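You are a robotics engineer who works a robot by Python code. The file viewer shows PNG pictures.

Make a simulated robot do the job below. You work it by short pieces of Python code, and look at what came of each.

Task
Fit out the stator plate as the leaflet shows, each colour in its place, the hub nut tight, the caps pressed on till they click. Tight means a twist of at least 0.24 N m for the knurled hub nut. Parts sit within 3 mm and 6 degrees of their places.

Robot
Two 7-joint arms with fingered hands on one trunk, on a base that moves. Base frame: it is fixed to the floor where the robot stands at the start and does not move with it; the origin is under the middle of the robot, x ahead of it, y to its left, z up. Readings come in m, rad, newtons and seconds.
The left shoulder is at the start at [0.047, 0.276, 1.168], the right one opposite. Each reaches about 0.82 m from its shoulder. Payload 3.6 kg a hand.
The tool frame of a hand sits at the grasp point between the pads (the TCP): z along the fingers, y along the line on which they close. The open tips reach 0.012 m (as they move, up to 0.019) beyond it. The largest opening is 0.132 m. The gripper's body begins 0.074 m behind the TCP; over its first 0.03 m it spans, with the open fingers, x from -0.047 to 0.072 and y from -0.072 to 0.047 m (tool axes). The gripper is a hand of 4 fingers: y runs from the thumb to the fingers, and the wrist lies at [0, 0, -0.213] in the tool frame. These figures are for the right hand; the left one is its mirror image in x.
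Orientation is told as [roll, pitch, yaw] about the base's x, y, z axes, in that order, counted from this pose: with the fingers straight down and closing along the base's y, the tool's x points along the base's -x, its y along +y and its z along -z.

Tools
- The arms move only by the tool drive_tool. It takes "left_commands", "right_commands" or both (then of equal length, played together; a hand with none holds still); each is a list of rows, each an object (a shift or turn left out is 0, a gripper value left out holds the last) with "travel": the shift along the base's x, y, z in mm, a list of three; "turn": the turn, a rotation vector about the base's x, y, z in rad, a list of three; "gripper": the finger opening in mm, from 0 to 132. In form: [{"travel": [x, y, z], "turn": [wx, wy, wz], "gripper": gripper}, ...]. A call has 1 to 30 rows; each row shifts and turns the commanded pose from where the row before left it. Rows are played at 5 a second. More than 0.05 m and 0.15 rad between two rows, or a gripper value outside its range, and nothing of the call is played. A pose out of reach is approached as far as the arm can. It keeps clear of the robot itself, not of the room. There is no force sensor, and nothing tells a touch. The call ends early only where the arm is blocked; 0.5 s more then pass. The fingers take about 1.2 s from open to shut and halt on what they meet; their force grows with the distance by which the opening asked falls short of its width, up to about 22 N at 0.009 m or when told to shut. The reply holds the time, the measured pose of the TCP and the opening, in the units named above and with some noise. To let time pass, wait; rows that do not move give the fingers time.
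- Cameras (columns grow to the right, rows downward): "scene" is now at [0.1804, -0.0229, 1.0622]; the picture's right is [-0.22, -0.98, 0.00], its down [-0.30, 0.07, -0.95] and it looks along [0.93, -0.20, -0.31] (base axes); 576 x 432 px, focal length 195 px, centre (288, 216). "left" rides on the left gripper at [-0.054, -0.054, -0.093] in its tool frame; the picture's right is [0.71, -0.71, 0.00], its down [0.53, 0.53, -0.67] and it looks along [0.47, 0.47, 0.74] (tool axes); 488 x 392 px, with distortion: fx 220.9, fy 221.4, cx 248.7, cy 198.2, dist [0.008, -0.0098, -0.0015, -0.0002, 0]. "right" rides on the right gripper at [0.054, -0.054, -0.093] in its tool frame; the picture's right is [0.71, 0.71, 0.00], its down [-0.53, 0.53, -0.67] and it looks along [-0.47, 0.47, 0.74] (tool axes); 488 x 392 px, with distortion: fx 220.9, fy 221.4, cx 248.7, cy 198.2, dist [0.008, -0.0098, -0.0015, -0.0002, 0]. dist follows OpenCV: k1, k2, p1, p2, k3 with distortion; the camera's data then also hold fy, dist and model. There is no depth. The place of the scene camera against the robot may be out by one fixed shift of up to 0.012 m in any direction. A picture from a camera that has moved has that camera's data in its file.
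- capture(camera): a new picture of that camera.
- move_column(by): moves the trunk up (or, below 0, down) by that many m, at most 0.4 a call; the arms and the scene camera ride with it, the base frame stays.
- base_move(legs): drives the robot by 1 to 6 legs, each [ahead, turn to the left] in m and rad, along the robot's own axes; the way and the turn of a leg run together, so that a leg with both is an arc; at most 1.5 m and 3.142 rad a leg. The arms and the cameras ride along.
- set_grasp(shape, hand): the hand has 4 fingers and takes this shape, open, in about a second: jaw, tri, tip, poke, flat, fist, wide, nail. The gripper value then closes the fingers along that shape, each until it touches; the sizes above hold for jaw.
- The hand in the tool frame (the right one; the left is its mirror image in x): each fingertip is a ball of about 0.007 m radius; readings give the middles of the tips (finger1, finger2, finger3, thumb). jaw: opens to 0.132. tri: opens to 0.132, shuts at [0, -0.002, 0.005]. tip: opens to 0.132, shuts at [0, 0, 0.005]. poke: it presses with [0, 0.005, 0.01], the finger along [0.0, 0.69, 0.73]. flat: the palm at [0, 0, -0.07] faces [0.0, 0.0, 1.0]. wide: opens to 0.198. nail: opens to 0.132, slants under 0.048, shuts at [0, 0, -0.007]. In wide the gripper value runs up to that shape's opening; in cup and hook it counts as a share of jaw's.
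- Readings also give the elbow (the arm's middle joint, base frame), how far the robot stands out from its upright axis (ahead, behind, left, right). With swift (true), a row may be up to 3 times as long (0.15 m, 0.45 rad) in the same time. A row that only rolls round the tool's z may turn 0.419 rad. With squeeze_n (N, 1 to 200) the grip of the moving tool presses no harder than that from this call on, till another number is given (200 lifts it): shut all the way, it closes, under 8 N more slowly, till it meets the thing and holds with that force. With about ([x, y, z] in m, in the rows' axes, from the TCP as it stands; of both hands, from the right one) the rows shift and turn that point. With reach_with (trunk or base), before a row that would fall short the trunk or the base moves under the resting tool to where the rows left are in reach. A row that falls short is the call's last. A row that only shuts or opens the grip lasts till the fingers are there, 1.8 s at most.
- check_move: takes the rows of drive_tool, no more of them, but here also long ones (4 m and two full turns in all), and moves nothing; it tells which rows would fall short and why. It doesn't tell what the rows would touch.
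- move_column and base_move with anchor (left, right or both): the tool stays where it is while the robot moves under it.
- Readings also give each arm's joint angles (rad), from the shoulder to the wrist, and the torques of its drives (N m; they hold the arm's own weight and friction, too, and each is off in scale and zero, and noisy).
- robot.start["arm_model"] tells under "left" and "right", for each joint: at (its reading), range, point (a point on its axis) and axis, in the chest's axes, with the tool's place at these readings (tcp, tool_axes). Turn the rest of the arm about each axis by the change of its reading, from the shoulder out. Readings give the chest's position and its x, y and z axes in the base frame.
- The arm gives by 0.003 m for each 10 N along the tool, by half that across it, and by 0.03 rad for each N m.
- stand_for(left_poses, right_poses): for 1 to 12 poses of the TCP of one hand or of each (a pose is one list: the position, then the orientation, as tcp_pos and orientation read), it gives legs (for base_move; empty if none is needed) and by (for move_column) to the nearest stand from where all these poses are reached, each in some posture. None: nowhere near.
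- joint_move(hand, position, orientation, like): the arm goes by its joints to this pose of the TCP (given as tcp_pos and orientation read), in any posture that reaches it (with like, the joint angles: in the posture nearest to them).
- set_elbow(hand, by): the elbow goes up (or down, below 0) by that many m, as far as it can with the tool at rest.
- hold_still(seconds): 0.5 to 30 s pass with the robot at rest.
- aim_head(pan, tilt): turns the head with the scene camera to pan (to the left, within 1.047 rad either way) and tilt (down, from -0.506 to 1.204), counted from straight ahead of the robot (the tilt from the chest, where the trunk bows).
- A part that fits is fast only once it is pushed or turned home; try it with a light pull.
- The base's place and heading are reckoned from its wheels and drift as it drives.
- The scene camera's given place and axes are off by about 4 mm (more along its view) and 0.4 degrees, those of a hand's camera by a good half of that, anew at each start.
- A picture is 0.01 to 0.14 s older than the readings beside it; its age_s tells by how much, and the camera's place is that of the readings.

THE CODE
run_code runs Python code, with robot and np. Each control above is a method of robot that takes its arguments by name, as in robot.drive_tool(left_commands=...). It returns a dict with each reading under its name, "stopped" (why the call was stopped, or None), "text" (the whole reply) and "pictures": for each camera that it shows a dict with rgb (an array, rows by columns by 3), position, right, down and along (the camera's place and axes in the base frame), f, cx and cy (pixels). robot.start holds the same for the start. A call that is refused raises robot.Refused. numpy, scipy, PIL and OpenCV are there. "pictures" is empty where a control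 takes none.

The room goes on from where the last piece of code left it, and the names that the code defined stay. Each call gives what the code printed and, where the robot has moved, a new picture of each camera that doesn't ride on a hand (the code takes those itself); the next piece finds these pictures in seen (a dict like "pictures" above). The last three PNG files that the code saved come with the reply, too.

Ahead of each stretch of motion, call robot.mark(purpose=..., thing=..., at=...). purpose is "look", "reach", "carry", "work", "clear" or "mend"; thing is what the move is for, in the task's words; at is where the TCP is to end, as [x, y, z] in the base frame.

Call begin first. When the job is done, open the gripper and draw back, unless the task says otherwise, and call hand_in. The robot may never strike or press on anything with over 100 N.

Request:
begin()

```text
The code runs in /workdir/runs/start0.
time_s: 0.0
left_tcp_pos: [0.4691, 0.1509, 1.1118]
left_orientation: [0.0, 0.002, 0.002]
left_opening: 0.1318
left_shape: jaw
left_fingertips: [[-0.0739, 0.0001, 0.0048], [0.0002, 0.0723, 0.0048], [0.0729, 0.0001, 0.0056], [-0.0003, -0.0729, 0.0046]]
left_joint angles: [1.613, 0.784, -0.953, 1.566, -1.415, 1.923, -0.403]
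left_joint torques: [13.18, 4.55, 4.77, -1.28, 0.0, 0.1, 0.13]
left_elbow: [0.3341, 0.3866, 1.223]
right_tcp_pos: [0.3892, -0.2411, 1.1445]
right_orientation: [0.0, 0.0, 0.001]
right_opening: 0.1317
right_shape: jaw
right_fingertips: [[0.0716, -0.0002, 0.0047], [0.0, 0.072, 0.0051], [-0.0721, -0.0009, 0.0048], [0.0005, -0.073, 0.005]]
right_joint angles: [1.51, 1.096, -0.759, 1.909, 1.92, -2.011, -0.323]
right_joint torques: [11.31, 4.56, 3.48, -0.72, -0.08, -0.02, 0.03]
right_elbow: [0.283, -0.4727, 1.2234]
trunk travel left (down, up): [-0.425, 0.251]
robot x, y, heading: [0.0008, 0.0012, -0.002]
stands out: [0.549, 0.25, 0.458, 0.547]
chest position: [0.0071, -0.0004, 1.1477]
chest axes: [[0.9996, 0.0, -0.0296], [0.0, 1.0, 0.0], [0.0296, 0.0, 0.9996]]
head pan, tilt: [-0.216, 0.316]
at 0 s; pictures: scene
```

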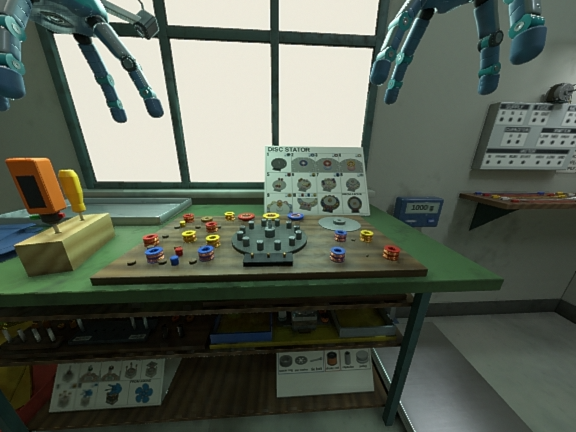

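```python
import numpy as np, cv2, os
from PIL import Image
print(robot.start.keys())
print(robot.start['text'] if 'text' in robot.start else '')
print(robot.start['arm_model'])
def save(p,name,scale=2,crop=None):
    im=p['rgb'] if isinstance(p,dict) else p
    if crop is not None:
        im=im[crop[1]:crop[3],crop[0]:crop[2]]
    im=cv2.resize(im,None,fx=scale,fy=scale,interpolation=cv2.INTER_CUBIC)
    Image.fromarray(im).save(name)
s0=robot.capture(camera='scene')
p=s0['pictures']['scene']
print({k:v for k,v in p.items() if k!='rgb'})
save(p,'scene.png',4,(80,130,440,300))
l0=robot.capture(camera='left')['pictures']['left']
r0=robot.capture(camera='right')['pictures']['right']
print({k:v for k,v in l0.items() if k!='rgb'})
print({k:v for k,v in r0.items() if k!='rgb'})
save(l0,'l.png',2);save(r0,'r.png',2)
```

```text
dict_keys(['stopped', 'text', 'time_s', 'left_tcp_pos', 'left_orientation', 'left_opening', 'left_shape', 'left_fingertips', 'left_joint angles', 'left_joint torques', 'left_elbow', 'right_tcp_pos', 'right_orientation', 'right_opening', 'right_shape', 'right_fingertips', 'right_joint angles', 'right_joint torques', 'right_elbow', 'trunk travel left (down, up)', 'robot x, y, heading', 'stands out', 'chest position', 'chest axes', 'head pan, tilt', 'pictures', 'arm_model'])
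time_s: 0.0
left_tcp_pos: [0.4691, 0.1509, 1.1118]
left_orientation: [0.0, 0.002, 0.002]
left_opening: 0.1318
left_shape: jaw
left_fingertips: [[-0.0739, 0.0001, 0.0048], [0.0002, 0.0723, 0.0048], [0.0729, 0.0001, 0.0056], [-0.0003, -0.0729, 0.0046]]
left_joint angles: [1.613, 0.784, -0.953, 1.566, -1.415, 1.923, -0.403]
left_joint torques: [13.18, 4.55, 4.77, -1.28, 0.0, 0.1, 0.13]
left_elbow: [0.3341, 0.3866, 1.223]
right_tcp_pos: [0.3892, -0.2411, 1.1445]
right_orientation: [0.0, 0.0, 0.001]
right_opening: 0.1317
right_shape: jaw
right_fingertips: [[0.0716, -0.0002, 0.0047], [0.0, 0.072, 0.0051], [-0.0721, -0.0009, 0.0048], [0.0005, -0.073, 0.005]]
right_joint angles: [1.51, 1.096, -0.759, 1.909, 1.92, -2.011, -0.323]
right_joint torques: [11.31, 4.56, 3.48, -0.72, -0.08, -0.02, 0.03]
right_elbow: [0.283, -0.4727, 1.2234]
trunk travel left (down, up): [-0.425, 0.251]
robot x, y, heading: [0.0008, 0.0012, -0.002]
stands out: [0.549, 0.25, 0.458, 0.547]
chest position: [0.0071, -0.0004, 1.1477]
chest axes: [[0.9996, 0.0, -0.0296], [0.0, 1.0, 0.0], [0.0296, 0.0, 0.9996]]
head pan, tilt: [-0.216, 0.316]
{'left': {'at': [1.61286, 0.7833, -0.95243, 1.56539, -1.41511, 1.92388, -0.40387], 'range': [[-1.15192, 2.96706], [-0.40143, 2.56563], [-2.56563, 2.56563], [0.03491, 2.51327], [-2.86234, 2.86234], [-2.00713, 2.00713], [-3.00197, 3.00197]], 'point': [[0.0188, 0.2146, 0.0015], [0.0389, 0.2764, 0.0215], [0.1217, 0.317, 0.0378], [0.3252, 0.3863, 0.0861], [0.384, 0.3195, 0.1239], [0.4541, 0.1505, 0.1937], [0.4558, 0.1505, 0.1388]], 'axis': [[0.0003, -0.9553, -0.2955], [-0.0429, -0.2952, 0.9545], [-0.8846, -0.4329, -0.1737], [0.3042, -0.2531, -0.9184], [-0.3584, 0.8628, -0.3565], [0.9191, 0.393, 0.0273], [-0.0297, 0.0, 0.9996]], 'slides': [False, False, False, False, False, False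, False], 'tcp': [0.4605, 0.1505, -0.0191], 'tool_axes': [[-0.9996, -0.0001, -0.0297], [-0.0001, 1.0, 0.0], [0.0297, 0.0, -0.9996]]}, 'right': {'at': [1.50936, 1.09676, -0.76009, 1.90869, 1.91916, -2.01097, -0.32289], 'range': [[-1.15192, 2.96706], [-0.40143, 2.56563], [-2.56563, 2.56563], [0.03491, 2.51327], [-2.86234, 2.86234], [-2.00713, 2.00713], [-3.00197, 3.00197]], 'point': [[0.0188, -0.2146, 0.0015], [0.0389, -0.277, 0.0195], [0.1042, -0.3422, 0.0355], [0.2721, -0.4747, 0.0881], [0.3218, -0.4084, 0.1378], [0.3755, -0.2404, 0.2229], [0.3771, -0.2404, 0.1679]], 'axis': [[-0.0003, -0.9553, 0.2955], [-0.0605, -0.295, -0.9536], [0.6975, -0.6959, 0.171], [-0.4758, -0.2714, 0.8366], [0.2743, 0.858, 0.4343], [0.9479, -0.3173, 0.0282], [0.0297, 0.0, -0.9996]], 'slides': [False, False, False, False, False, False, False], 'tcp': [0.3818, -0.2404, 0.0101], 'tool_axes': [[-0.9996, 0.0, -0.0297], [0.0, 1.0, 0.0], [0.0297, 0.0, -0.9996]]}}
{'position': array([ 0.1804, -0.0229,  1.0622]), 'right': array([-2.155e-01, -9.765e-01,  2.000e-04]), 'down': array([-0.3041,  0.0669, -0.9503]), 'along': array([ 0.9279, -0.2049, -0.3114]), 'f': 195.0, 'cx': 288.0, 'cy': 216.0, 'age_s': 0.044}
{'position': array([0.5219, 0.0957, 1.207 ]), 'right': array([-0.7075, -0.7068,  0.0019]), 'down': array([-0.5247,  0.527 ,  0.6686]), 'along': array([-0.4735,  0.4719, -0.7437]), 'f': 220.9, 'cx': 248.7, 'cy': 198.2, 'fy': 221.4, 'dist': array([ 0.008 , -0.0098, -0.0015, -0.0002,  0.    ]), 'model': 'radial', 'age_s': 0.027}
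{'position': array([ 0.3363, -0.2942,  1.2389]), 'right': array([-0.7072,  0.707 ,  0.0012]), 'down': array([0.5267, 0.5258, 0.6678]), 'along': array([ 0.4717,  0.4729, -0.7443]), 'f': 220.9, 'cx': 248.7, 'cy': 198.2, 'fy': 221.4, 'dist': array([ 0.008 , -0.0098, -0.0015, -0.0002,  0.    ]), 'model': 'radial', 'age_s': 0.018}
at 0 s; pictures: scene.png, l.png, r.png
```

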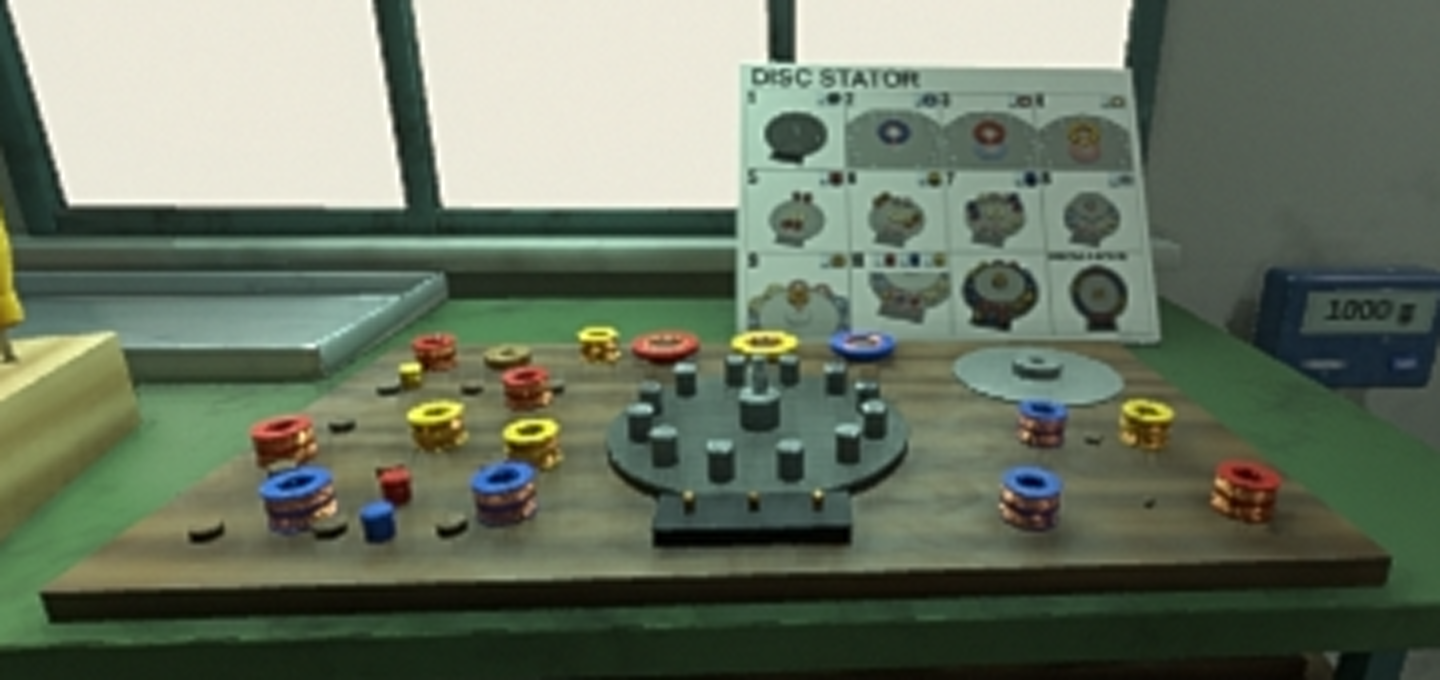

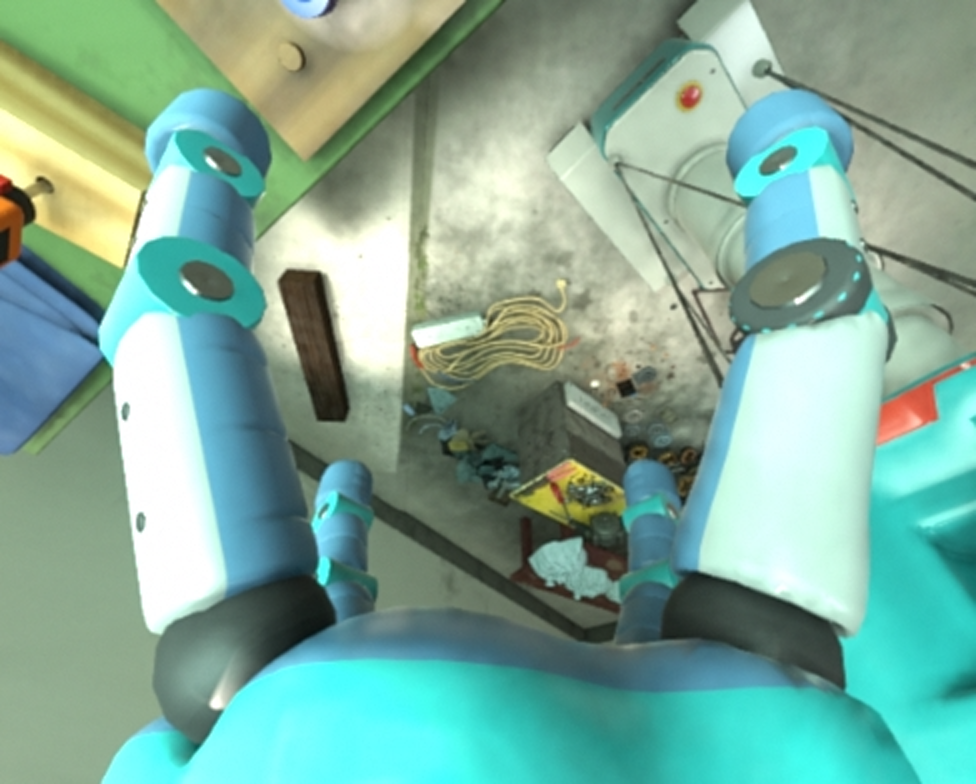

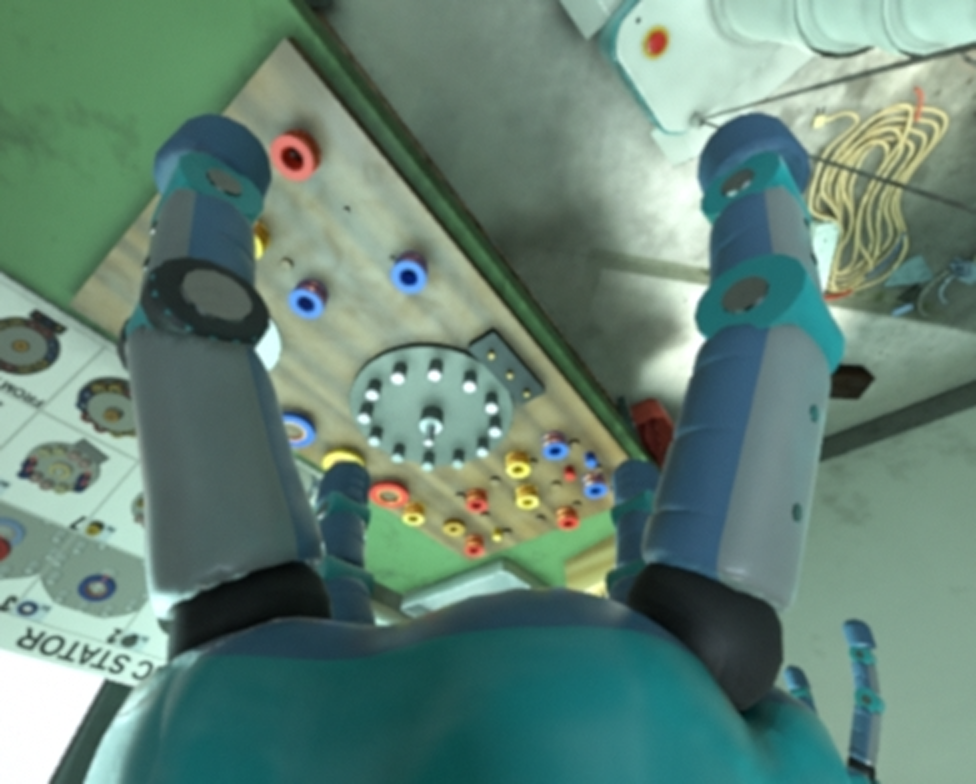

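```python
from scipy.spatial.transform import Rotation as Rot
def KD(p):
    K=np.array([[p['f'],0,p['cx']],[0,p.get('fy',p['f']),p['cy']],[0,0,1.]])
    D=np.array(p.get('dist',np.zeros(5)),float)
    return K,D
def camR(p):
    R=np.array([p['right'],p['down'],p['along']],float).T
    u,s,vt=np.linalg.svd(R); return u@vt
def ray(p,uv):
    K,D=KD(p)
    n=cv2.undistortPoints(np.array(uv,float).reshape(-1,1,2),K,D).reshape(-1,2)
    d=np.c_[n,np.ones(len(n))]@camR(p).T
    d/=np.linalg.norm(d,axis=1)[:,None]
    return d if np.ndim(uv)>1 else d[0]
def proj(p,X):
    K,D=KD(p); X=np.array(X,float)
    Xc=(X.reshape(-1,3)-p['position'])@camR(p)
    uv,_=cv2.projectPoints(Xc,np.zeros(3),np.zeros(3),K,D)
    uv=uv.reshape(-1,2)
    return uv if X.ndim>1 else uv[0]
def onz(p,uv,z):
    d=ray(p,uv); o=np.array(p['position'])
    if d.ndim==1: return o+d*(z-o[2])/d[2]
    return o+d*((z-o[2])/d[:,2])[:,None]
def tri(obs):
    A=np.zeros((3,3));b=np.zeros(3)
    for p,uv in obs:
        d=ray(p,uv);M=np.eye(3)-np.outer(d,d);A+=M;b+=M@p['position']
    X=np.linalg.solve(A,b)
    return X,[np.round(proj(p,X)-uv,1) for p,uv in obs]
def cap(cam,n=1):
    ps=[robot.capture(camera=cam)['pictures'][cam] for i in range(n)]
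    p=dict(ps[-1])
    if n>1:
        p['rgb']=np.clip(np.mean([q['rgb'].astype(float) for q in ps],0)+.5,0,255).astype(np.uint8)
        for k in ['position','right','down','along']: p[k]=np.mean([q[k] for q in ps],0)
    return p
np.set_printoptions(precision=4,suppress=True,linewidth=160)
S0=cap('scene',8);R0=cap('right',6)
save(S0,'leaf.png',10,(258,140,378,222))
save(S0,'board.png',5,(85,195,435,290))
save(R0,'r.png',5,(100,100,330,300))
def s4(x,y): return (80+(x+.5)/4-.5,130+(y+.5)/4-.5)
def r2(x,y): return ((x+.5)/2-.5,(y+.5)/2-.5)
for nm,a,b in [('corner near right',s4(1388,557),r2(289,38)),('red R',s4(1247,472),r2(292,158)),('blue',s4(1031,478),r2(408,277)),('blue2',s4(1043,409),r2(306,303)),('pin mid',s4(753,495),r2(510,375)),('blue ring',s4(863,344),r2(295,430)),('red far left',s4(434,343),r2(474,549)),('blue left',s4(296,485),r2(597,490))]:
    print(nm,tri([(S0,a),(R0,b)]))
```

```text
corner near right (array([ 0.4598, -0.3833,  0.8302]), [array([1.7, 0.7]), array([0.2, 2.6])])
red R (array([ 0.5185, -0.3408,  0.8547]), [array([1.1, 0.5]), array([0.2, 1.7])])
blue (array([ 0.5338, -0.215 ,  0.8569]), [array([1. , 0.7]), array([0.1, 1.4])])
blue2 (array([ 0.6269, -0.2688,  0.8553]), [array([0.6, 0.5]), array([0.2, 1.1])])
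pin mid (array([ 0.5478, -0.0623,  0.8567]), [array([0.9, 0.8]), array([0.2, 1.1])])
blue ring (array([ 0.8043, -0.188 ,  0.8512]), [array([0.3, 0.3]), array([0.1, 0.6])])
red far left (array([0.8489, 0.1646, 0.8604]), [array([0.9, 0.9]), array([0.4, 1.2])])
blue left (array([0.6033, 0.1744, 0.8609]), [array([0.9, 0.8]), array([0.3, 0.8])])
at 0 s; pictures: leaf.png, board.png, r.png
```

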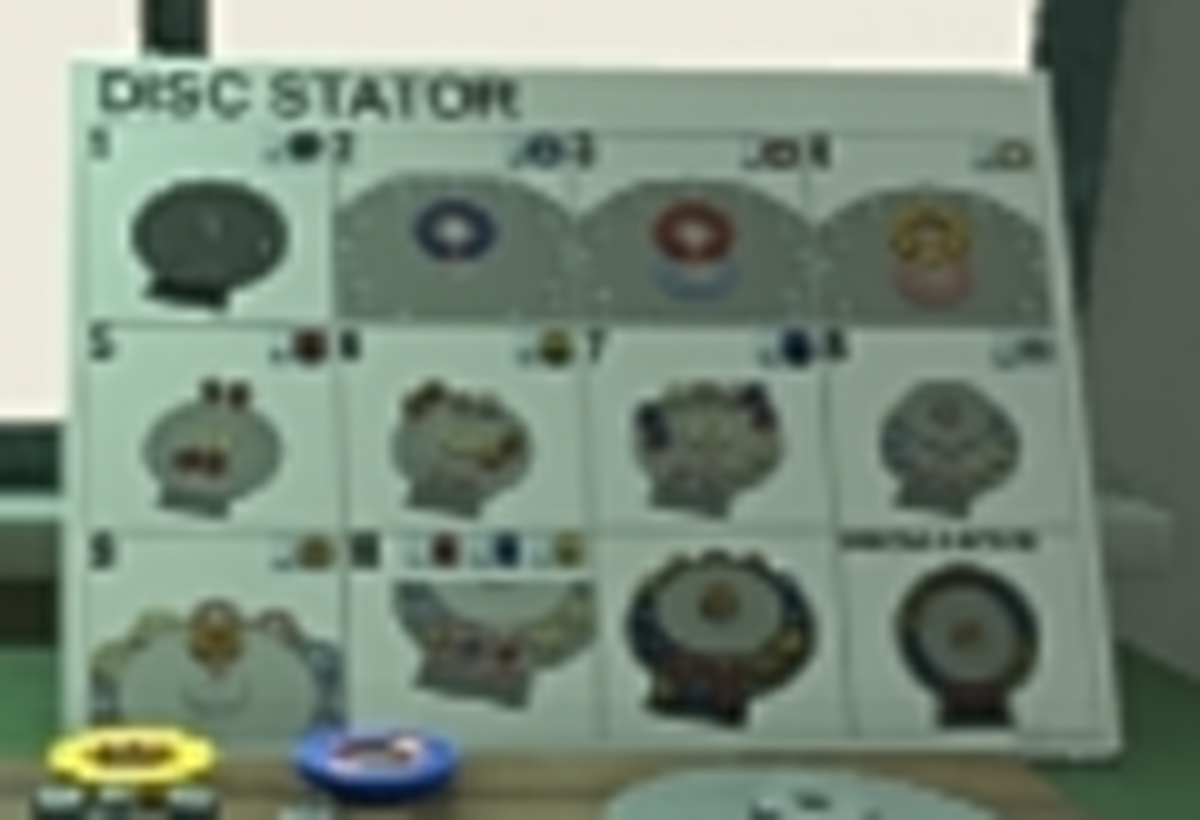

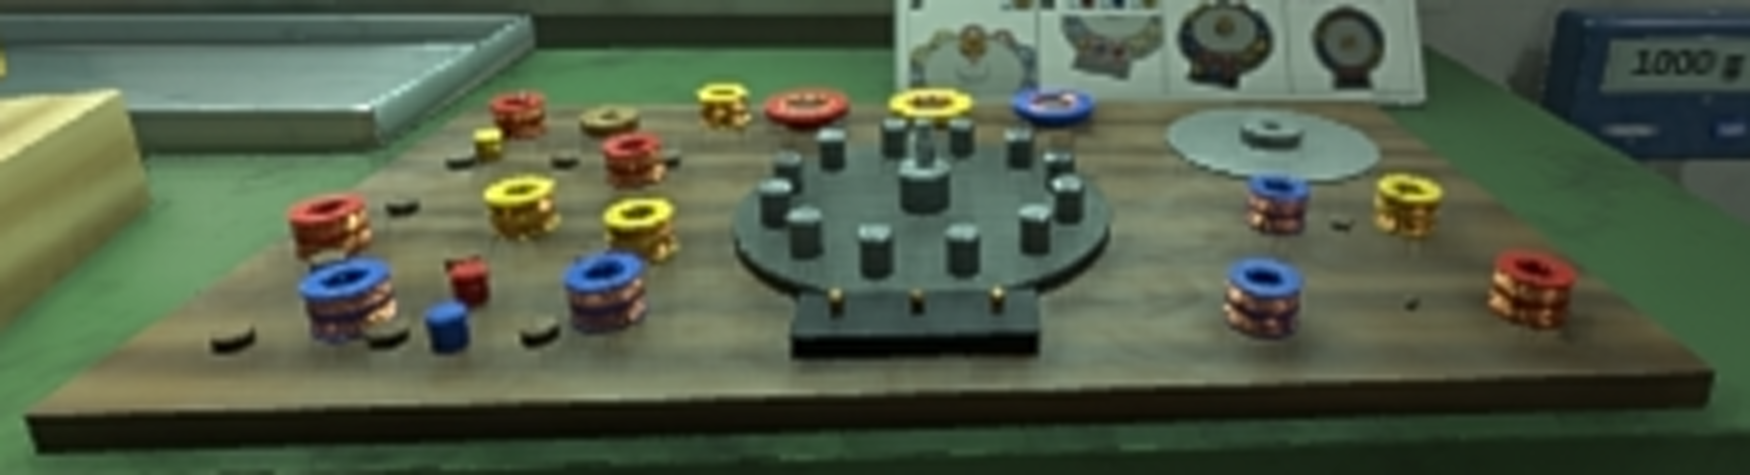

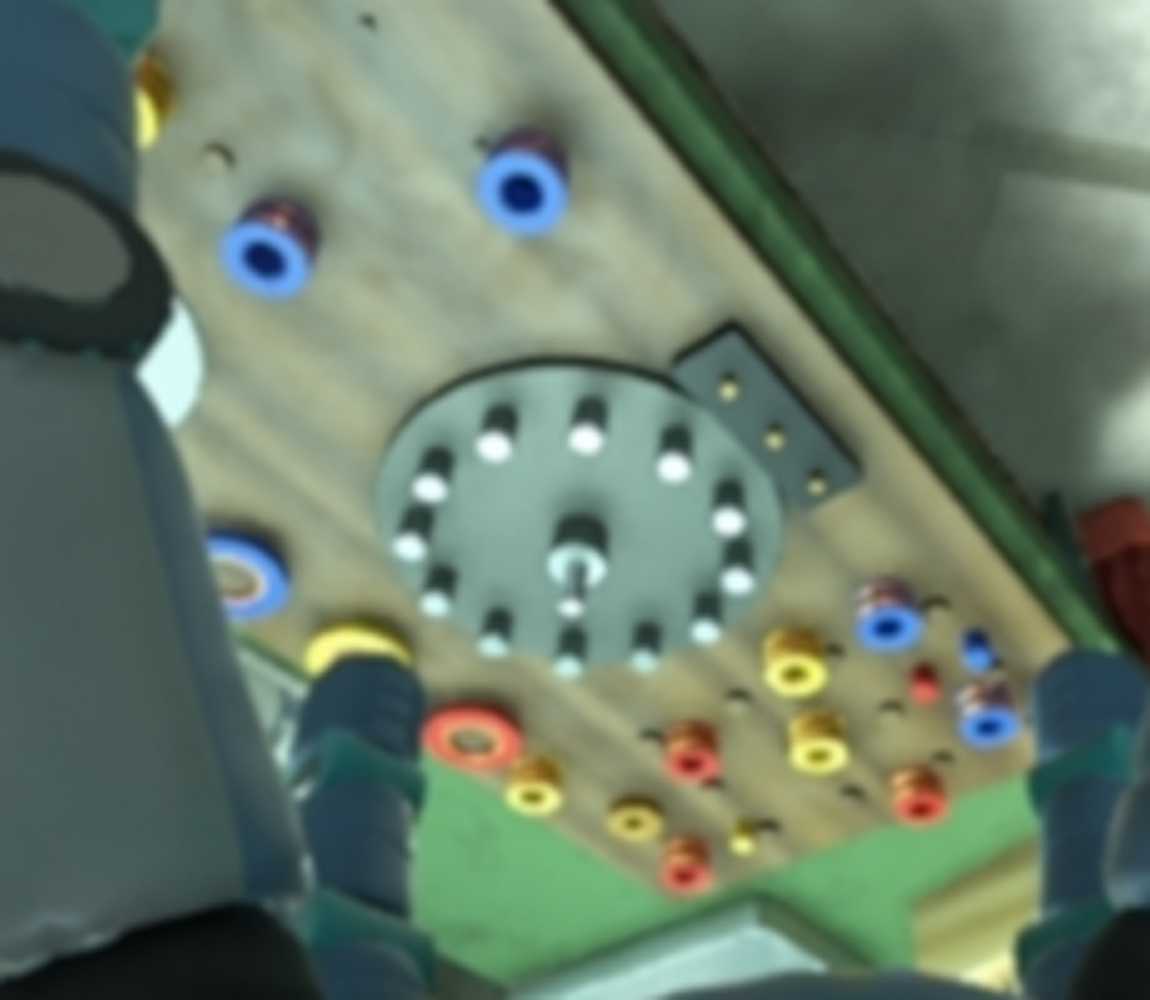

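```python
def topdown(p,z,xr,yr,res=0.0005,ang=0.0,org=(0,0)):
    xs=np.arange(xr[1],xr[0],-res); ys=np.arange(yr[1],yr[0],-res)
    Y,X=np.meshgrid(ys,xs)
    c,s=np.cos(ang),np.sin(ang)
    P=np.stack([org[0]+c*X-s*Y,org[1]+s*X+c*Y,np.full_like(X,z)],-1).reshape(-1,3)
    K,D=KD(p)
    Xc=(P-p['position'])@camR(p)
    bad=Xc[:,2]<1e-3
    n=Xc[:,:2]/np.maximum(Xc[:,2:],1e-3)
    r2=(n**2).sum(1); bad|=r2>4
    k=1+D[0]*r2+D[1]*r2**2
    xd=n[:,0]*k+2*D[2]*n[:,0]*n[:,1]+D[3]*(r2+2*n[:,0]**2)
    yd=n[:,1]*k+D[2]*(r2+2*n[:,1]**2)+2*D[3]*n[:,0]*n[:,1]
    u=(K[0,0]*xd+K[0,2]);v=(K[1,1]*yd+K[1,2]);u[bad]=-10;v[bad]=-10
    return cv2.remap(p['rgb'],u.reshape(X.shape).astype(np.float32),v.reshape(X.shape).astype(np.float32),cv2.INTER_CUBIC)
def grid(im,xr,yr,res,step=0.05):
    im=im.copy()
    for x in np.arange(np.ceil(xr[0]/step)*step,xr[1],step):
        r=int(round((xr[1]-x)/res)); cv2.line(im,(0,r),(12,r),(255,0,255),1); cv2.putText(im,'%.3f'%x,(14,r+4),0,0.4,(255,0,255),1)
        for y in np.arange(np.ceil(yr[0]/step)*step,yr[1],step):
            c=int(round((yr[1]-y)/res)); cv2.drawMarker(im,(c,r),(255,0,255),0,6,1)
    for y in np.arange(np.ceil(yr[0]/step)*step,yr[1],step):
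        c=int(round((yr[1]-y)/res)); cv2.putText(im,'%.3f'%y,(c-20,12),0,0.4,(255,0,255),1)
    return im
xr=(0.35,1.05);yr=(-0.5,0.4)
Image.fromarray(grid(topdown(S0,0.856,xr,yr,0.0007),xr,yr,0.0007)).save('a.png')
Image.fromarray(grid(topdown(R0,0.856,xr,yr,0.0007),xr,yr,0.0007)).save('b.png')
save(S0,'c.png',2.5)
for nm,uv in [('NL',s4(43,594)),('NR',s4(1388,557)),('FR',s4(1125,343)),('FL',s4(405,345))]:
    print(nm,onz(S0,uv,0.833))
for uv in [(0,297),(200,289),(502,280)]: print(onz(S0,uv,0.815))
```

```text
NL [0.5719 0.2778 0.833 ]
NR [ 0.4593 -0.3778  0.833 ]
FR [ 0.8112 -0.4467  0.833 ]
FL [0.9519 0.2215 0.833 ]
[0.5723 0.4198 0.815 ]
[0.518  0.0737 0.815 ]
[ 0.4151 -0.5207  0.815 ]
at 0 s; pictures: a.png, b.png, c.png
```

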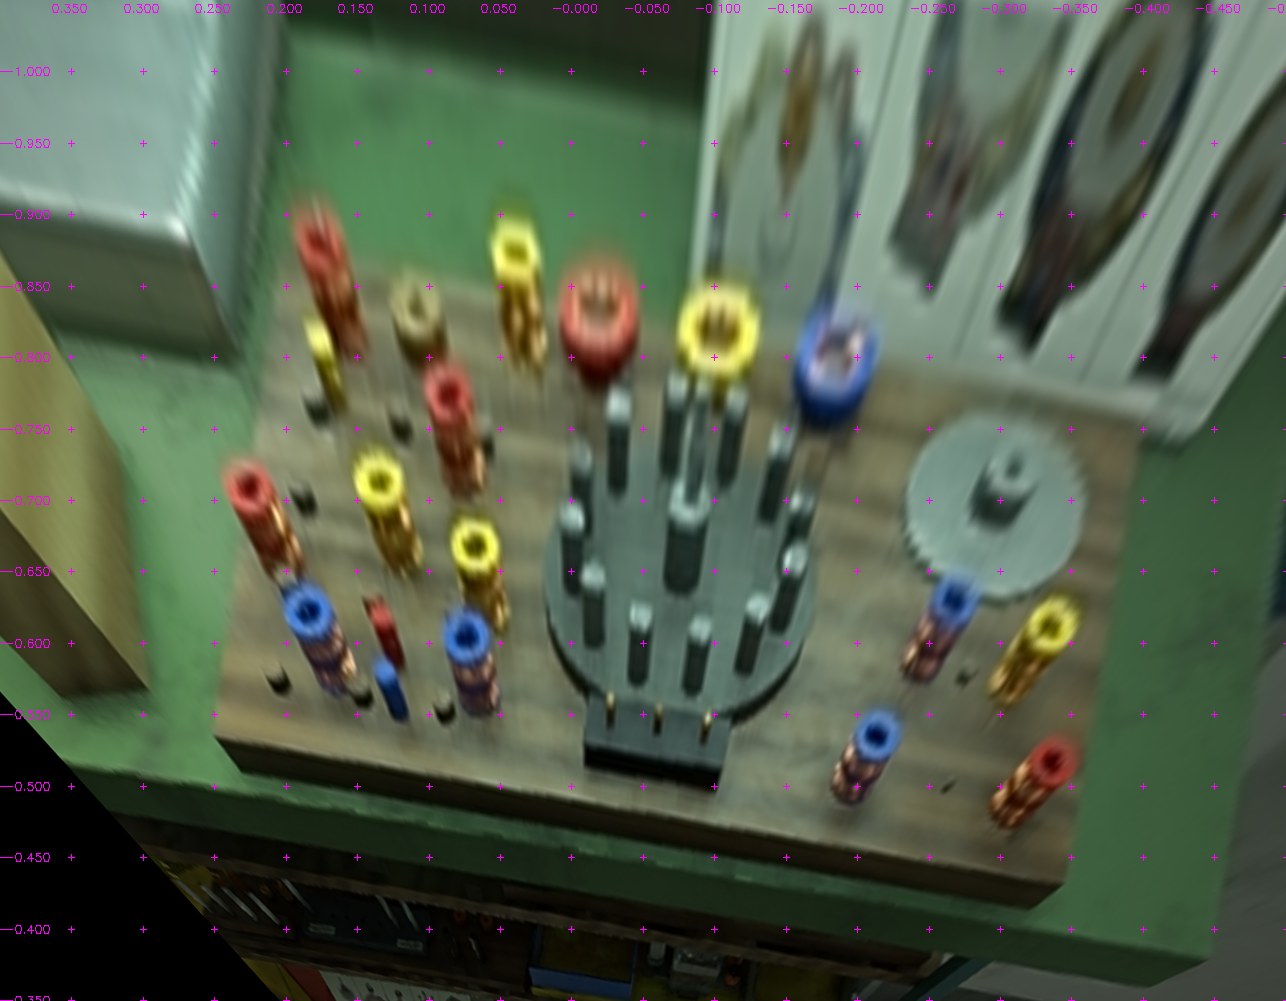

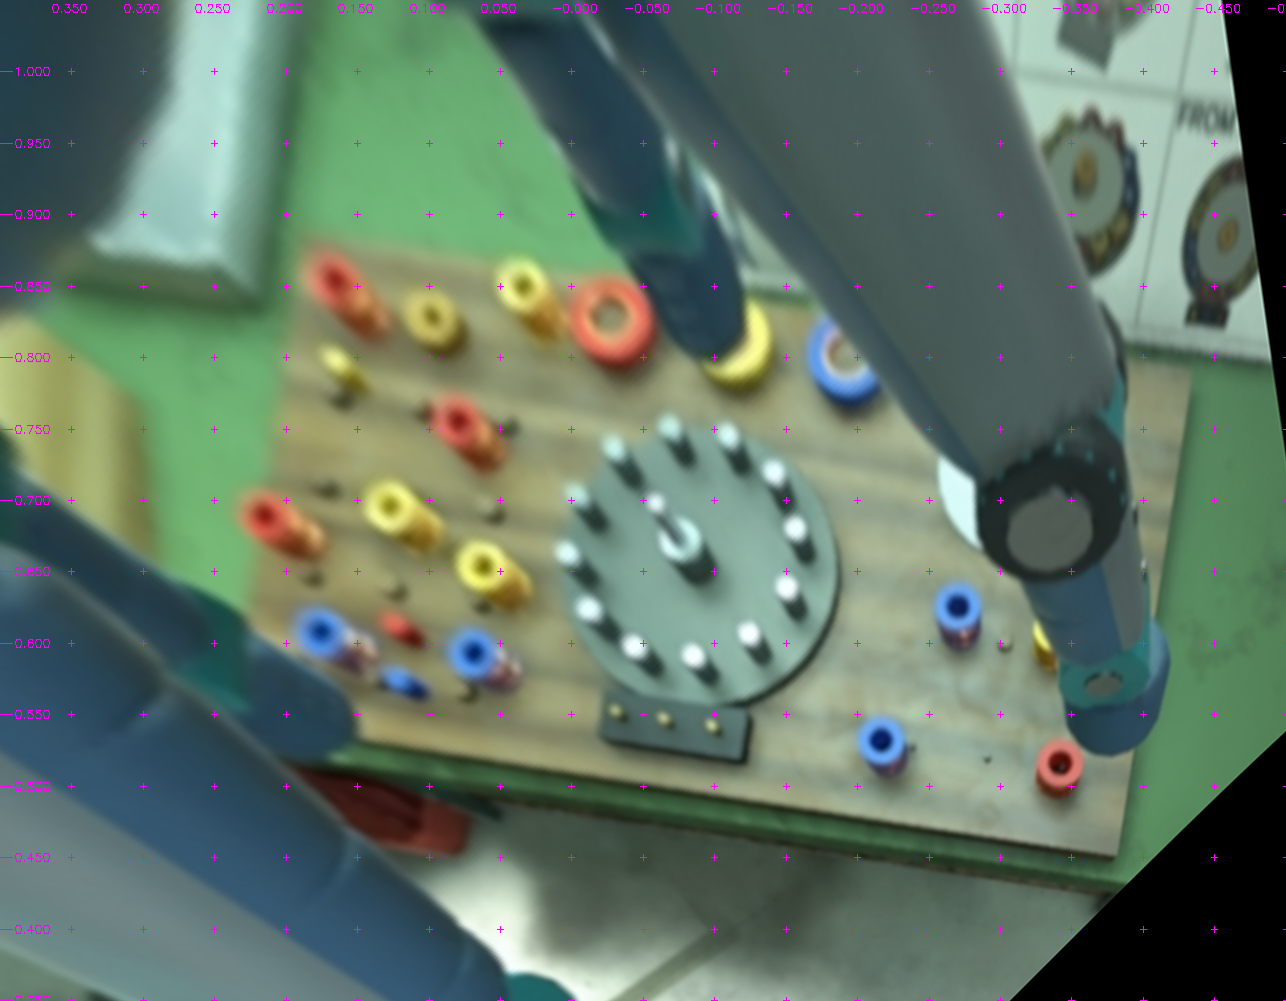

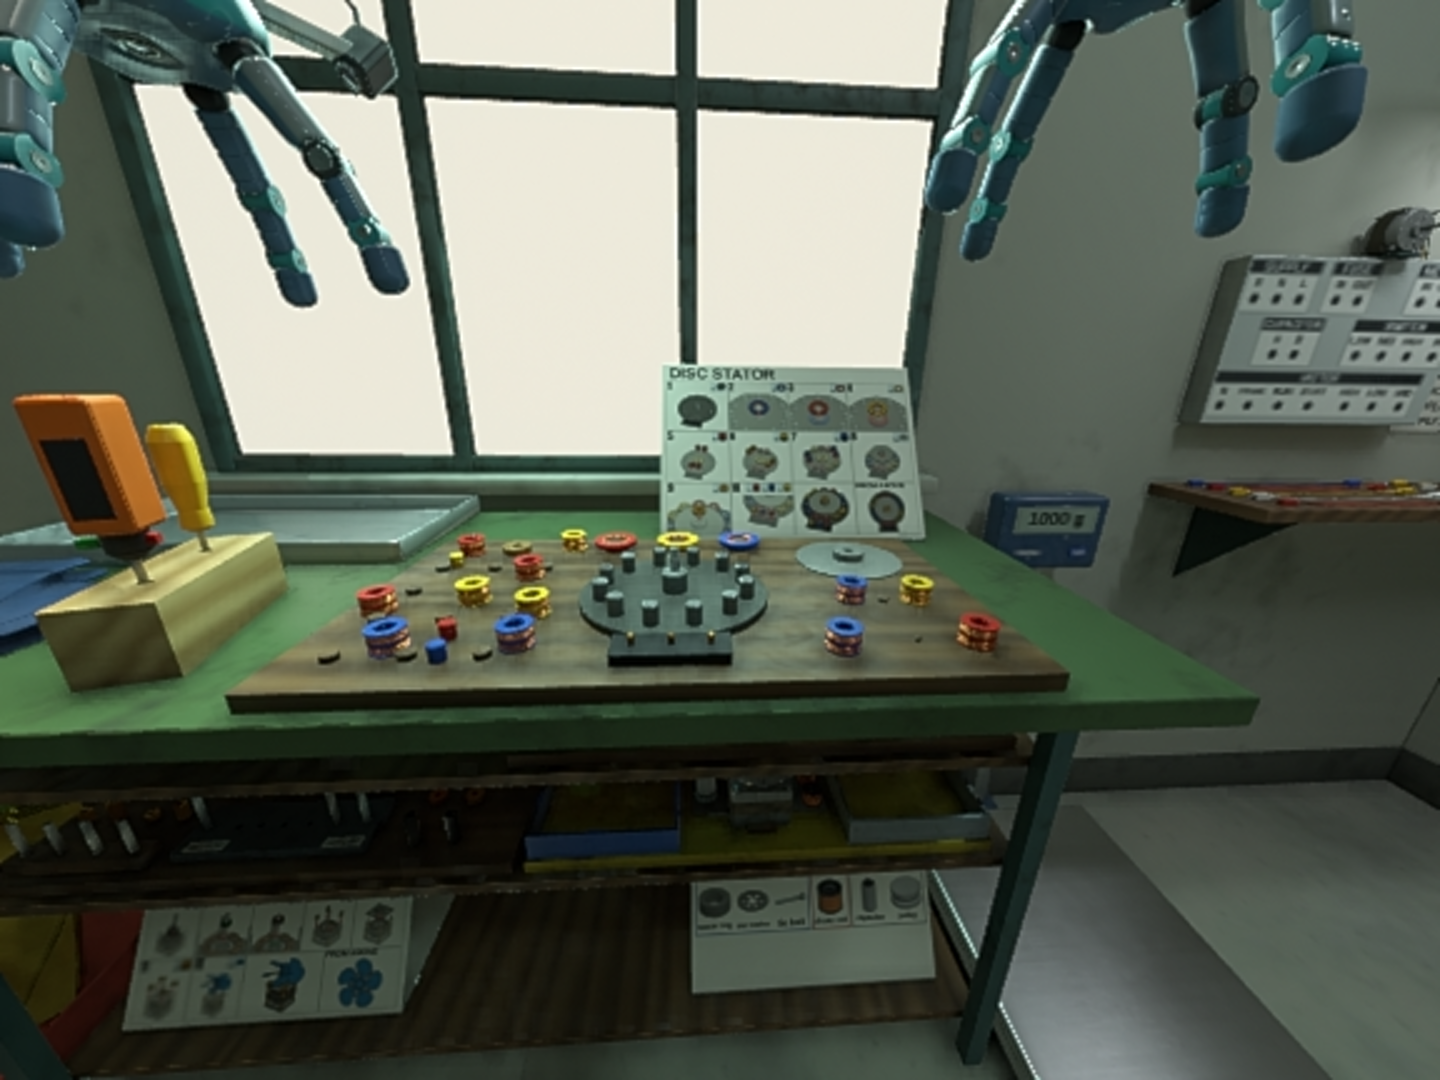

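```python
L0=cap('left',4)
xr=(-0.2,0.8);yr=(-0.6,0.6)
a=grid(topdown(R0,0.15,xr,yr,0.0015),xr,yr,0.0015,0.1); b=grid(topdown(L0,0.15,xr,yr,0.0015),xr,yr,0.0015,0.1)
Image.fromarray(np.hstack([a,b])).save('a.png')
Lp=[[0.85,0.165,0.85,0,0,0],[0.69,0.215,0.85,0,0,0],[0.85,0.035,0.85,0,0,0],[0.575,0.125,0.85,0,0,0],[0.74,-0.10,0.86,0,0,0],[0.58,-0.10,0.86,0,0,0],[0.55,-0.1,0.86,0,0,0],[0.85,0.165,0.92,0,0,0],[0.66,-0.165,0.86,0,0,0]]
Rp=[[0.825,-0.025,0.84,0,0,0],[0.8,-0.188,0.84,0,0,0],[0.517,-0.34,0.85,0,0,0],[0.66,-0.085,0.92,0,0,0],[0.66,-0.0,0.86,0,0,0],[0.825,-0.025,0.92,0,0,0]]
r=robot.stand_for(left_poses=Lp,right_poses=Rp);print(r['text'])
r=robot.stand_for(left_poses=Lp);print(r['text'])
r=robot.stand_for(right_poses=Rp);print(r['text'])
```

```text
legs: None
by: None
legs: [[0.0, -0.464], [0.3354, 0.0], [0.0, 0.202]]
by: 0.1
legs: [[0.0, 0.464], [0.3354, 0.0], [0.0, -0.464]]
by: -0.1
at 0 s; pictures: scene, a.png
```

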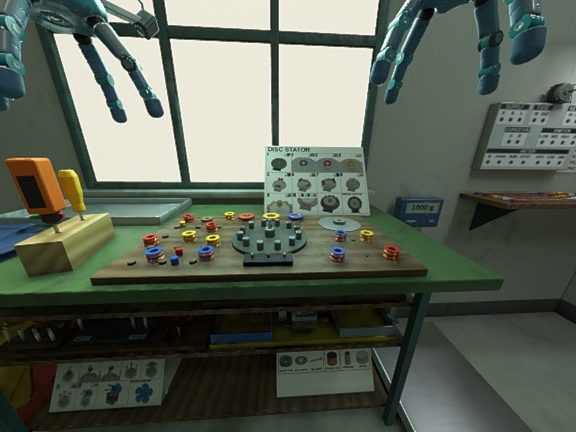

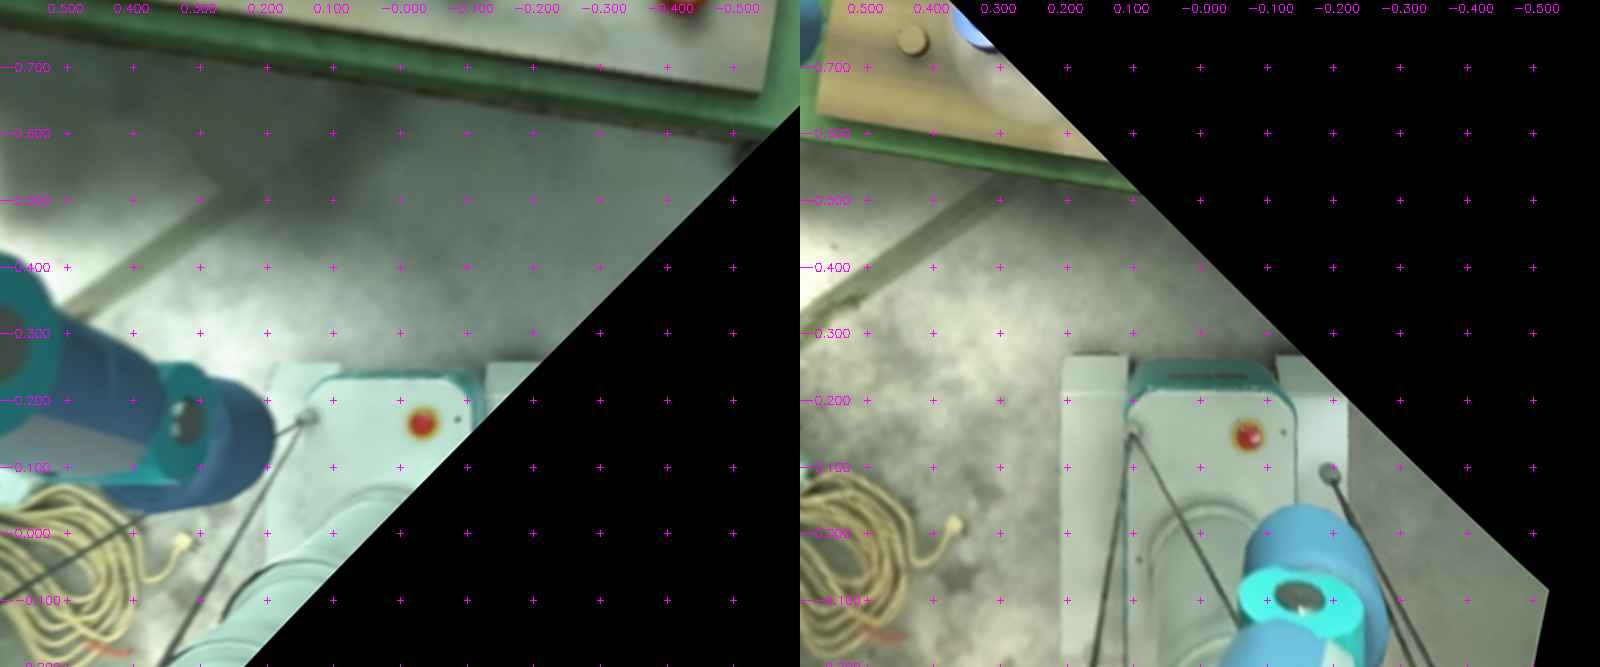

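```python
A0=-0.165
def uv_(X): 
    X=np.array(X);c,s=np.cos(A0),np.sin(A0);return np.array([c*X[0]+s*X[1],-s*X[0]+c*X[1],*X[2:]])
save(S0,'a.png',5,(330,270,520,432))
save(S0,'b.png',5,(0,290,200,432))
def c25(x,y): return ((x+.5)/2.5-.5,(y+.5)/2.5-.5)
print('foot',uv_(onz(S0,c25(972,1064),0)))
for nm,pt in [('leg top',c25(1060,733)),('low shelf r',c25(955,1015)),('low shelf l',c25(100,1068)),('mid shelf r',c25(1000,862)),('mid l',c25(100,910)),('upper r',c25(1030,760)),('bench corner',c25(1258,700))]:
    d=uv_(ray(S0,pt));o=uv_(S0['position'])
    print(nm,[np.round(o+d*(u-o[0])/d[0],3) for u in (0.5,0.55,0.6)])
AM=robot.start['arm_model']
def fk(hand,q):
    m=AM[hand];R=np.eye(3);t=np.zeros(3);pts=[];axs=[]
    for i in range(7):
        a=np.array(m['axis'][i]);a=a/np.linalg.norm(a);p=np.array(m['point'][i])
        pts.append(R@p+t);axs.append(R@a)
        Ri=Rot.from_rotvec(a*(q[i]-m['at'][i])).as_matrix()
        t=R@(p-Ri@p)+t;R=R@Ri
    T=np.array(m['tool_axes'])
    return R@np.array(m['tcp'])+t,R@T,np.array(pts),np.array(axs)
print(fk('left',AM['left']['at']))
for q4 in (0.035,0.2,0.4,0.6):
    q=list(AM['left']['at']);q[3]=q4;P=fk('left',q)[2];print(q4,np.linalg.norm(P[5]-P[1]))
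```

```text
foot [ 0.6511 -0.4295  0.    ]
leg top [array([ 0.5  , -0.29 ,  0.786]), array([ 0.55 , -0.337,  0.742]), array([ 0.6  , -0.384,  0.699])]
low shelf r [array([ 0.5  , -0.256,  0.429]), array([ 0.55 , -0.298,  0.33 ]), array([ 0.6  , -0.339,  0.23 ])]
low shelf l [array([0.5  , 0.588, 0.434]), array([0.55 , 0.679, 0.336]), array([0.6  , 0.77 , 0.237])]
mid shelf r [array([ 0.5  , -0.265,  0.644]), array([ 0.55 , -0.308,  0.579]), array([ 0.6  , -0.351,  0.513])]
mid l [array([0.5  , 0.511, 0.641]), array([0.55 , 0.59 , 0.575]), array([0.6  , 0.669, 0.509])]
upper r [array([ 0.5  , -0.27 ,  0.759]), array([ 0.55 , -0.314,  0.712]), array([ 0.6  , -0.357,  0.664])]
bench corner [array([ 0.5  , -0.454,  0.812]), array([ 0.55 , -0.527,  0.772]), array([ 0.6  , -0.599,  0.733])]
(array([ 0.4605,  0.1505, -0.0191]), array([[-0.9996, -0.0001, -0.0297],
       [-0.0001,  1.    ,  0.    ],
       [ 0.0297,  0.    , -0.9996]]), array([[0.0188, 0.2146, 0.0015],
       [0.0389, 0.2764, 0.0215],
       [0.1217, 0.317 , 0.0378],
       [0.3252, 0.3863, 0.0861],
       [0.384 , 0.3195, 0.1239],
       [0.4541, 0.1505, 0.1937],
       [0.4558, 0.1505, 0.1388]]), array([[ 0.0003, -0.9553, -0.2955],
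       [-0.0429, -0.2952,  0.9545],
       [-0.8846, -0.4329, -0.1737],
       [ 0.3042, -0.2531, -0.9184],
       [-0.3584,  0.8628, -0.3565],
       [ 0.9191,  0.393 ,  0.0273],
       [-0.0297,  0.    ,  0.9996]]))
0.035 0.6009787629864072
0.2 0.6028688352419396
0.4 0.5996713540502994
0.6 0.5904918202950662
at 0 s; pictures: a.png, b.png
```

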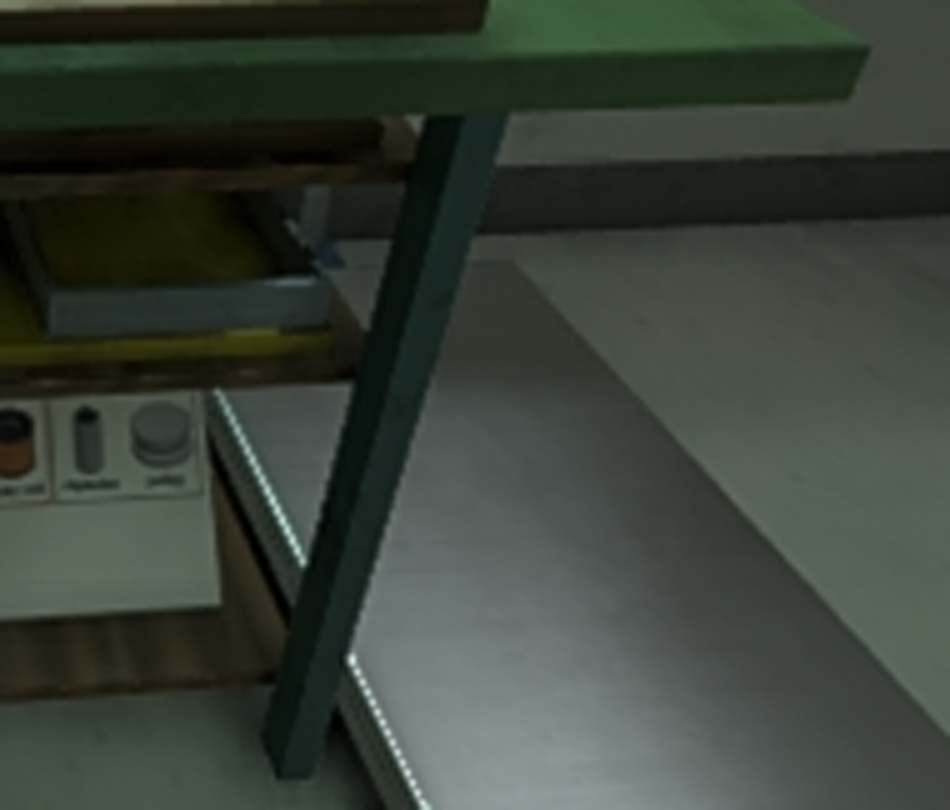

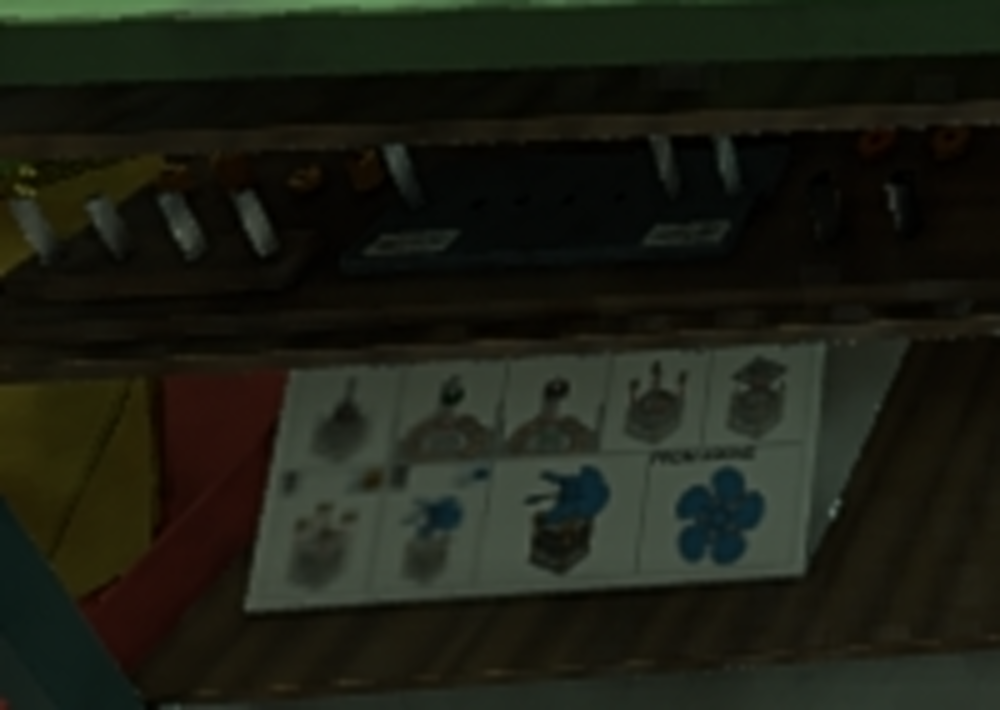

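```python
st=robot.start
def chk(hand,pts,p0=None,yaws=None):
    p=np.array(st[hand+'_tcp_pos']) if p0 is None else p0
    rows=[];y0=0
    for i,q in enumerate(pts):
        y=0 if yaws is None else yaws[i]
        rows.append({'travel':list((np.array(q)-p)*1000),'turn':[0,0,y-y0]});p=np.array(q);y0=y
    r=robot.check_move(**{hand+'_commands':rows})
    return r
r=chk('left',[[0.4,0.1,0.9],[0.28,0,0.86]]);print(r)
for x in (0.34,0.31,0.28,0.25):
  for z in (0.86,0.76):
    print(x,z,chk('left',[[0.4,0.1,0.9],[x,-0.03,z]])['text'])
for x in (0.50,0.53,0.56):
  for z in (0.84,0.92,0.74):
    print(x,z,chk('left',[[0.4,0.1,0.9],[x,0.0,z]])['text'])
```

```text
{'stopped': None, 'text': 'every row is in reach\nleft fingertips at the last pose, as now bent (base frame): [[0.351, 0.0, 0.858], [0.278, 0.073, 0.858], [0.205, 0.0, 0.858], [0.278, -0.073, 0.858]]', 'every row is in reach': '', 'left fingertips at the last pose, as now bent (base frame)': [[0.351, 0.0, 0.858], [0.278, 0.073, 0.858], [0.205, 0.0, 0.858], [0.278, -0.073, 0.858]], 'pictures': {}}
0.34 0.86 every row is in reach
left fingertips at the last pose, as now bent (base frame): [[0.411, -0.03, 0.858], [0.338, 0.043, 0.858], [0.265, -0.03, 0.858], [0.338, -0.103, 0.858]]
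0.34 0.76 every row is in reach
left fingertips at the last pose, as now bent (base frame): [[0.411, -0.03, 0.758], [0.338, 0.043, 0.758], [0.265, -0.03, 0.758], [0.338, -0.103, 0.758]]
0.31 0.86 every row is in reach
left fingertips at the last pose, as now bent (base frame): [[0.381, -0.03, 0.858], [0.308, 0.043, 0.858], [0.235, -0.03, 0.858], [0.308, -0.103, 0.858]]
0.31 0.76 every row is in reach
left fingertips at the last pose, as now bent (base frame): [[0.381, -0.03, 0.758], [0.308, 0.043, 0.758], [0.235, -0.03, 0.758], [0.308, -0.103, 0.758]]
0.28 0.86 every row is in reach
left fingertips at the last pose, as now bent (base frame): [[0.351, -0.03, 0.858], [0.278, 0.043, 0.858], [0.205, -0.03, 0.858], [0.278, -0.103, 0.858]]
0.28 0.76 every row is in reach
left fingertips at the last pose, as now bent (base frame): [[0.351, -0.03, 0.758], [0.278, 0.043, 0.758], [0.205, -0.03, 0.758], [0.278, -0.103, 0.758]]
0.25 0.86 every row is in reach
left fingertips at the last pose, as now bent (base frame): [[0.321, -0.03, 0.858], [0.248, 0.043, 0.858], [0.175, -0.03, 0.858], [0.248, -0.103, 0.858]]
0.25 0.76 every row is in reach
left fingertips at the last pose, as now bent (base frame): [[0.321, -0.03, 0.758], [0.248, 0.043, 0.758], [0.175, -0.03, 0.758], [0.248, -0.103, 0.758]]
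0.5 0.84 every row is in reach
left fingertips at the last pose, as now bent (base frame): [[0.571, 0.0, 0.838], [0.498, 0.073, 0.838], [0.425, 0.0, 0.838], [0.498, -0.073, 0.838]]
0.5 0.92 every row is in reach
left fingertips at the last pose, as now bent (base frame): [[0.571, 0.0, 0.918], [0.498, 0.073, 0.918], [0.425, 0.0, 0.918], [0.498, -0.073, 0.918]]
0.5 0.74 every row is in reach
left fingertips at the last pose, as now bent (base frame): [[0.571, 0.0, 0.738], [0.498, 0.073, 0.738], [0.425, 0.0, 0.738], [0.498, -0.073, 0.738]]
0.53 0.84 every row is in reach
left fingertips at the last pose, as now bent (base frame): [[0.601, 0.0, 0.838], [0.528, 0.073, 0.838], [0.455, 0.0, 0.838], [0.528, -0.073, 0.838]]
0.53 0.92 every row is in reach
left fingertips at the last pose, as now bent (base frame): [[0.601, 0.0, 0.918], [0.528, 0.073, 0.918], [0.455, 0.0, 0.918], [0.528, -0.073, 0.918]]
0.53 0.74 every row is in reach
left fingertips at the last pose, as now bent (base frame): [[0.601, 0.0, 0.738], [0.528, 0.073, 0.738], [0.455, 0.0, 0.738], [0.528, -0.073, 0.738]]
0.56 0.84 every row is in reach
left fingertips at the last pose, as now bent (base frame): [[0.631, 0.0, 0.838], [0.558, 0.073, 0.838], [0.485, 0.0, 0.838], [0.558, -0.073, 0.838]]
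0.56 0.92 every row is in reach
left fingertips at the last pose, as now bent (base frame): [[0.631, 0.0, 0.918], [0.558, 0.073, 0.918], [0.485, 0.0, 0.918], [0.558, -0.073, 0.918]]
0.56 0.74 left hand would fall short: row 2 (row 2: the arm is stretched; short by 0.018 m and 0.0 rad; the last pose is in reach with the trunk moved by -0.05 m; with reach_with the robot looks for a place from which the rows are in reach)
left fingertips at the last pose, as now bent (base frame): [[0.631, 0.0, 0.738], [0.558, 0.073, 0.738], [0.485, 0.0, 0.738], [0.558, -0.073, 0.738]]
at 0 s; pictures: scene
```

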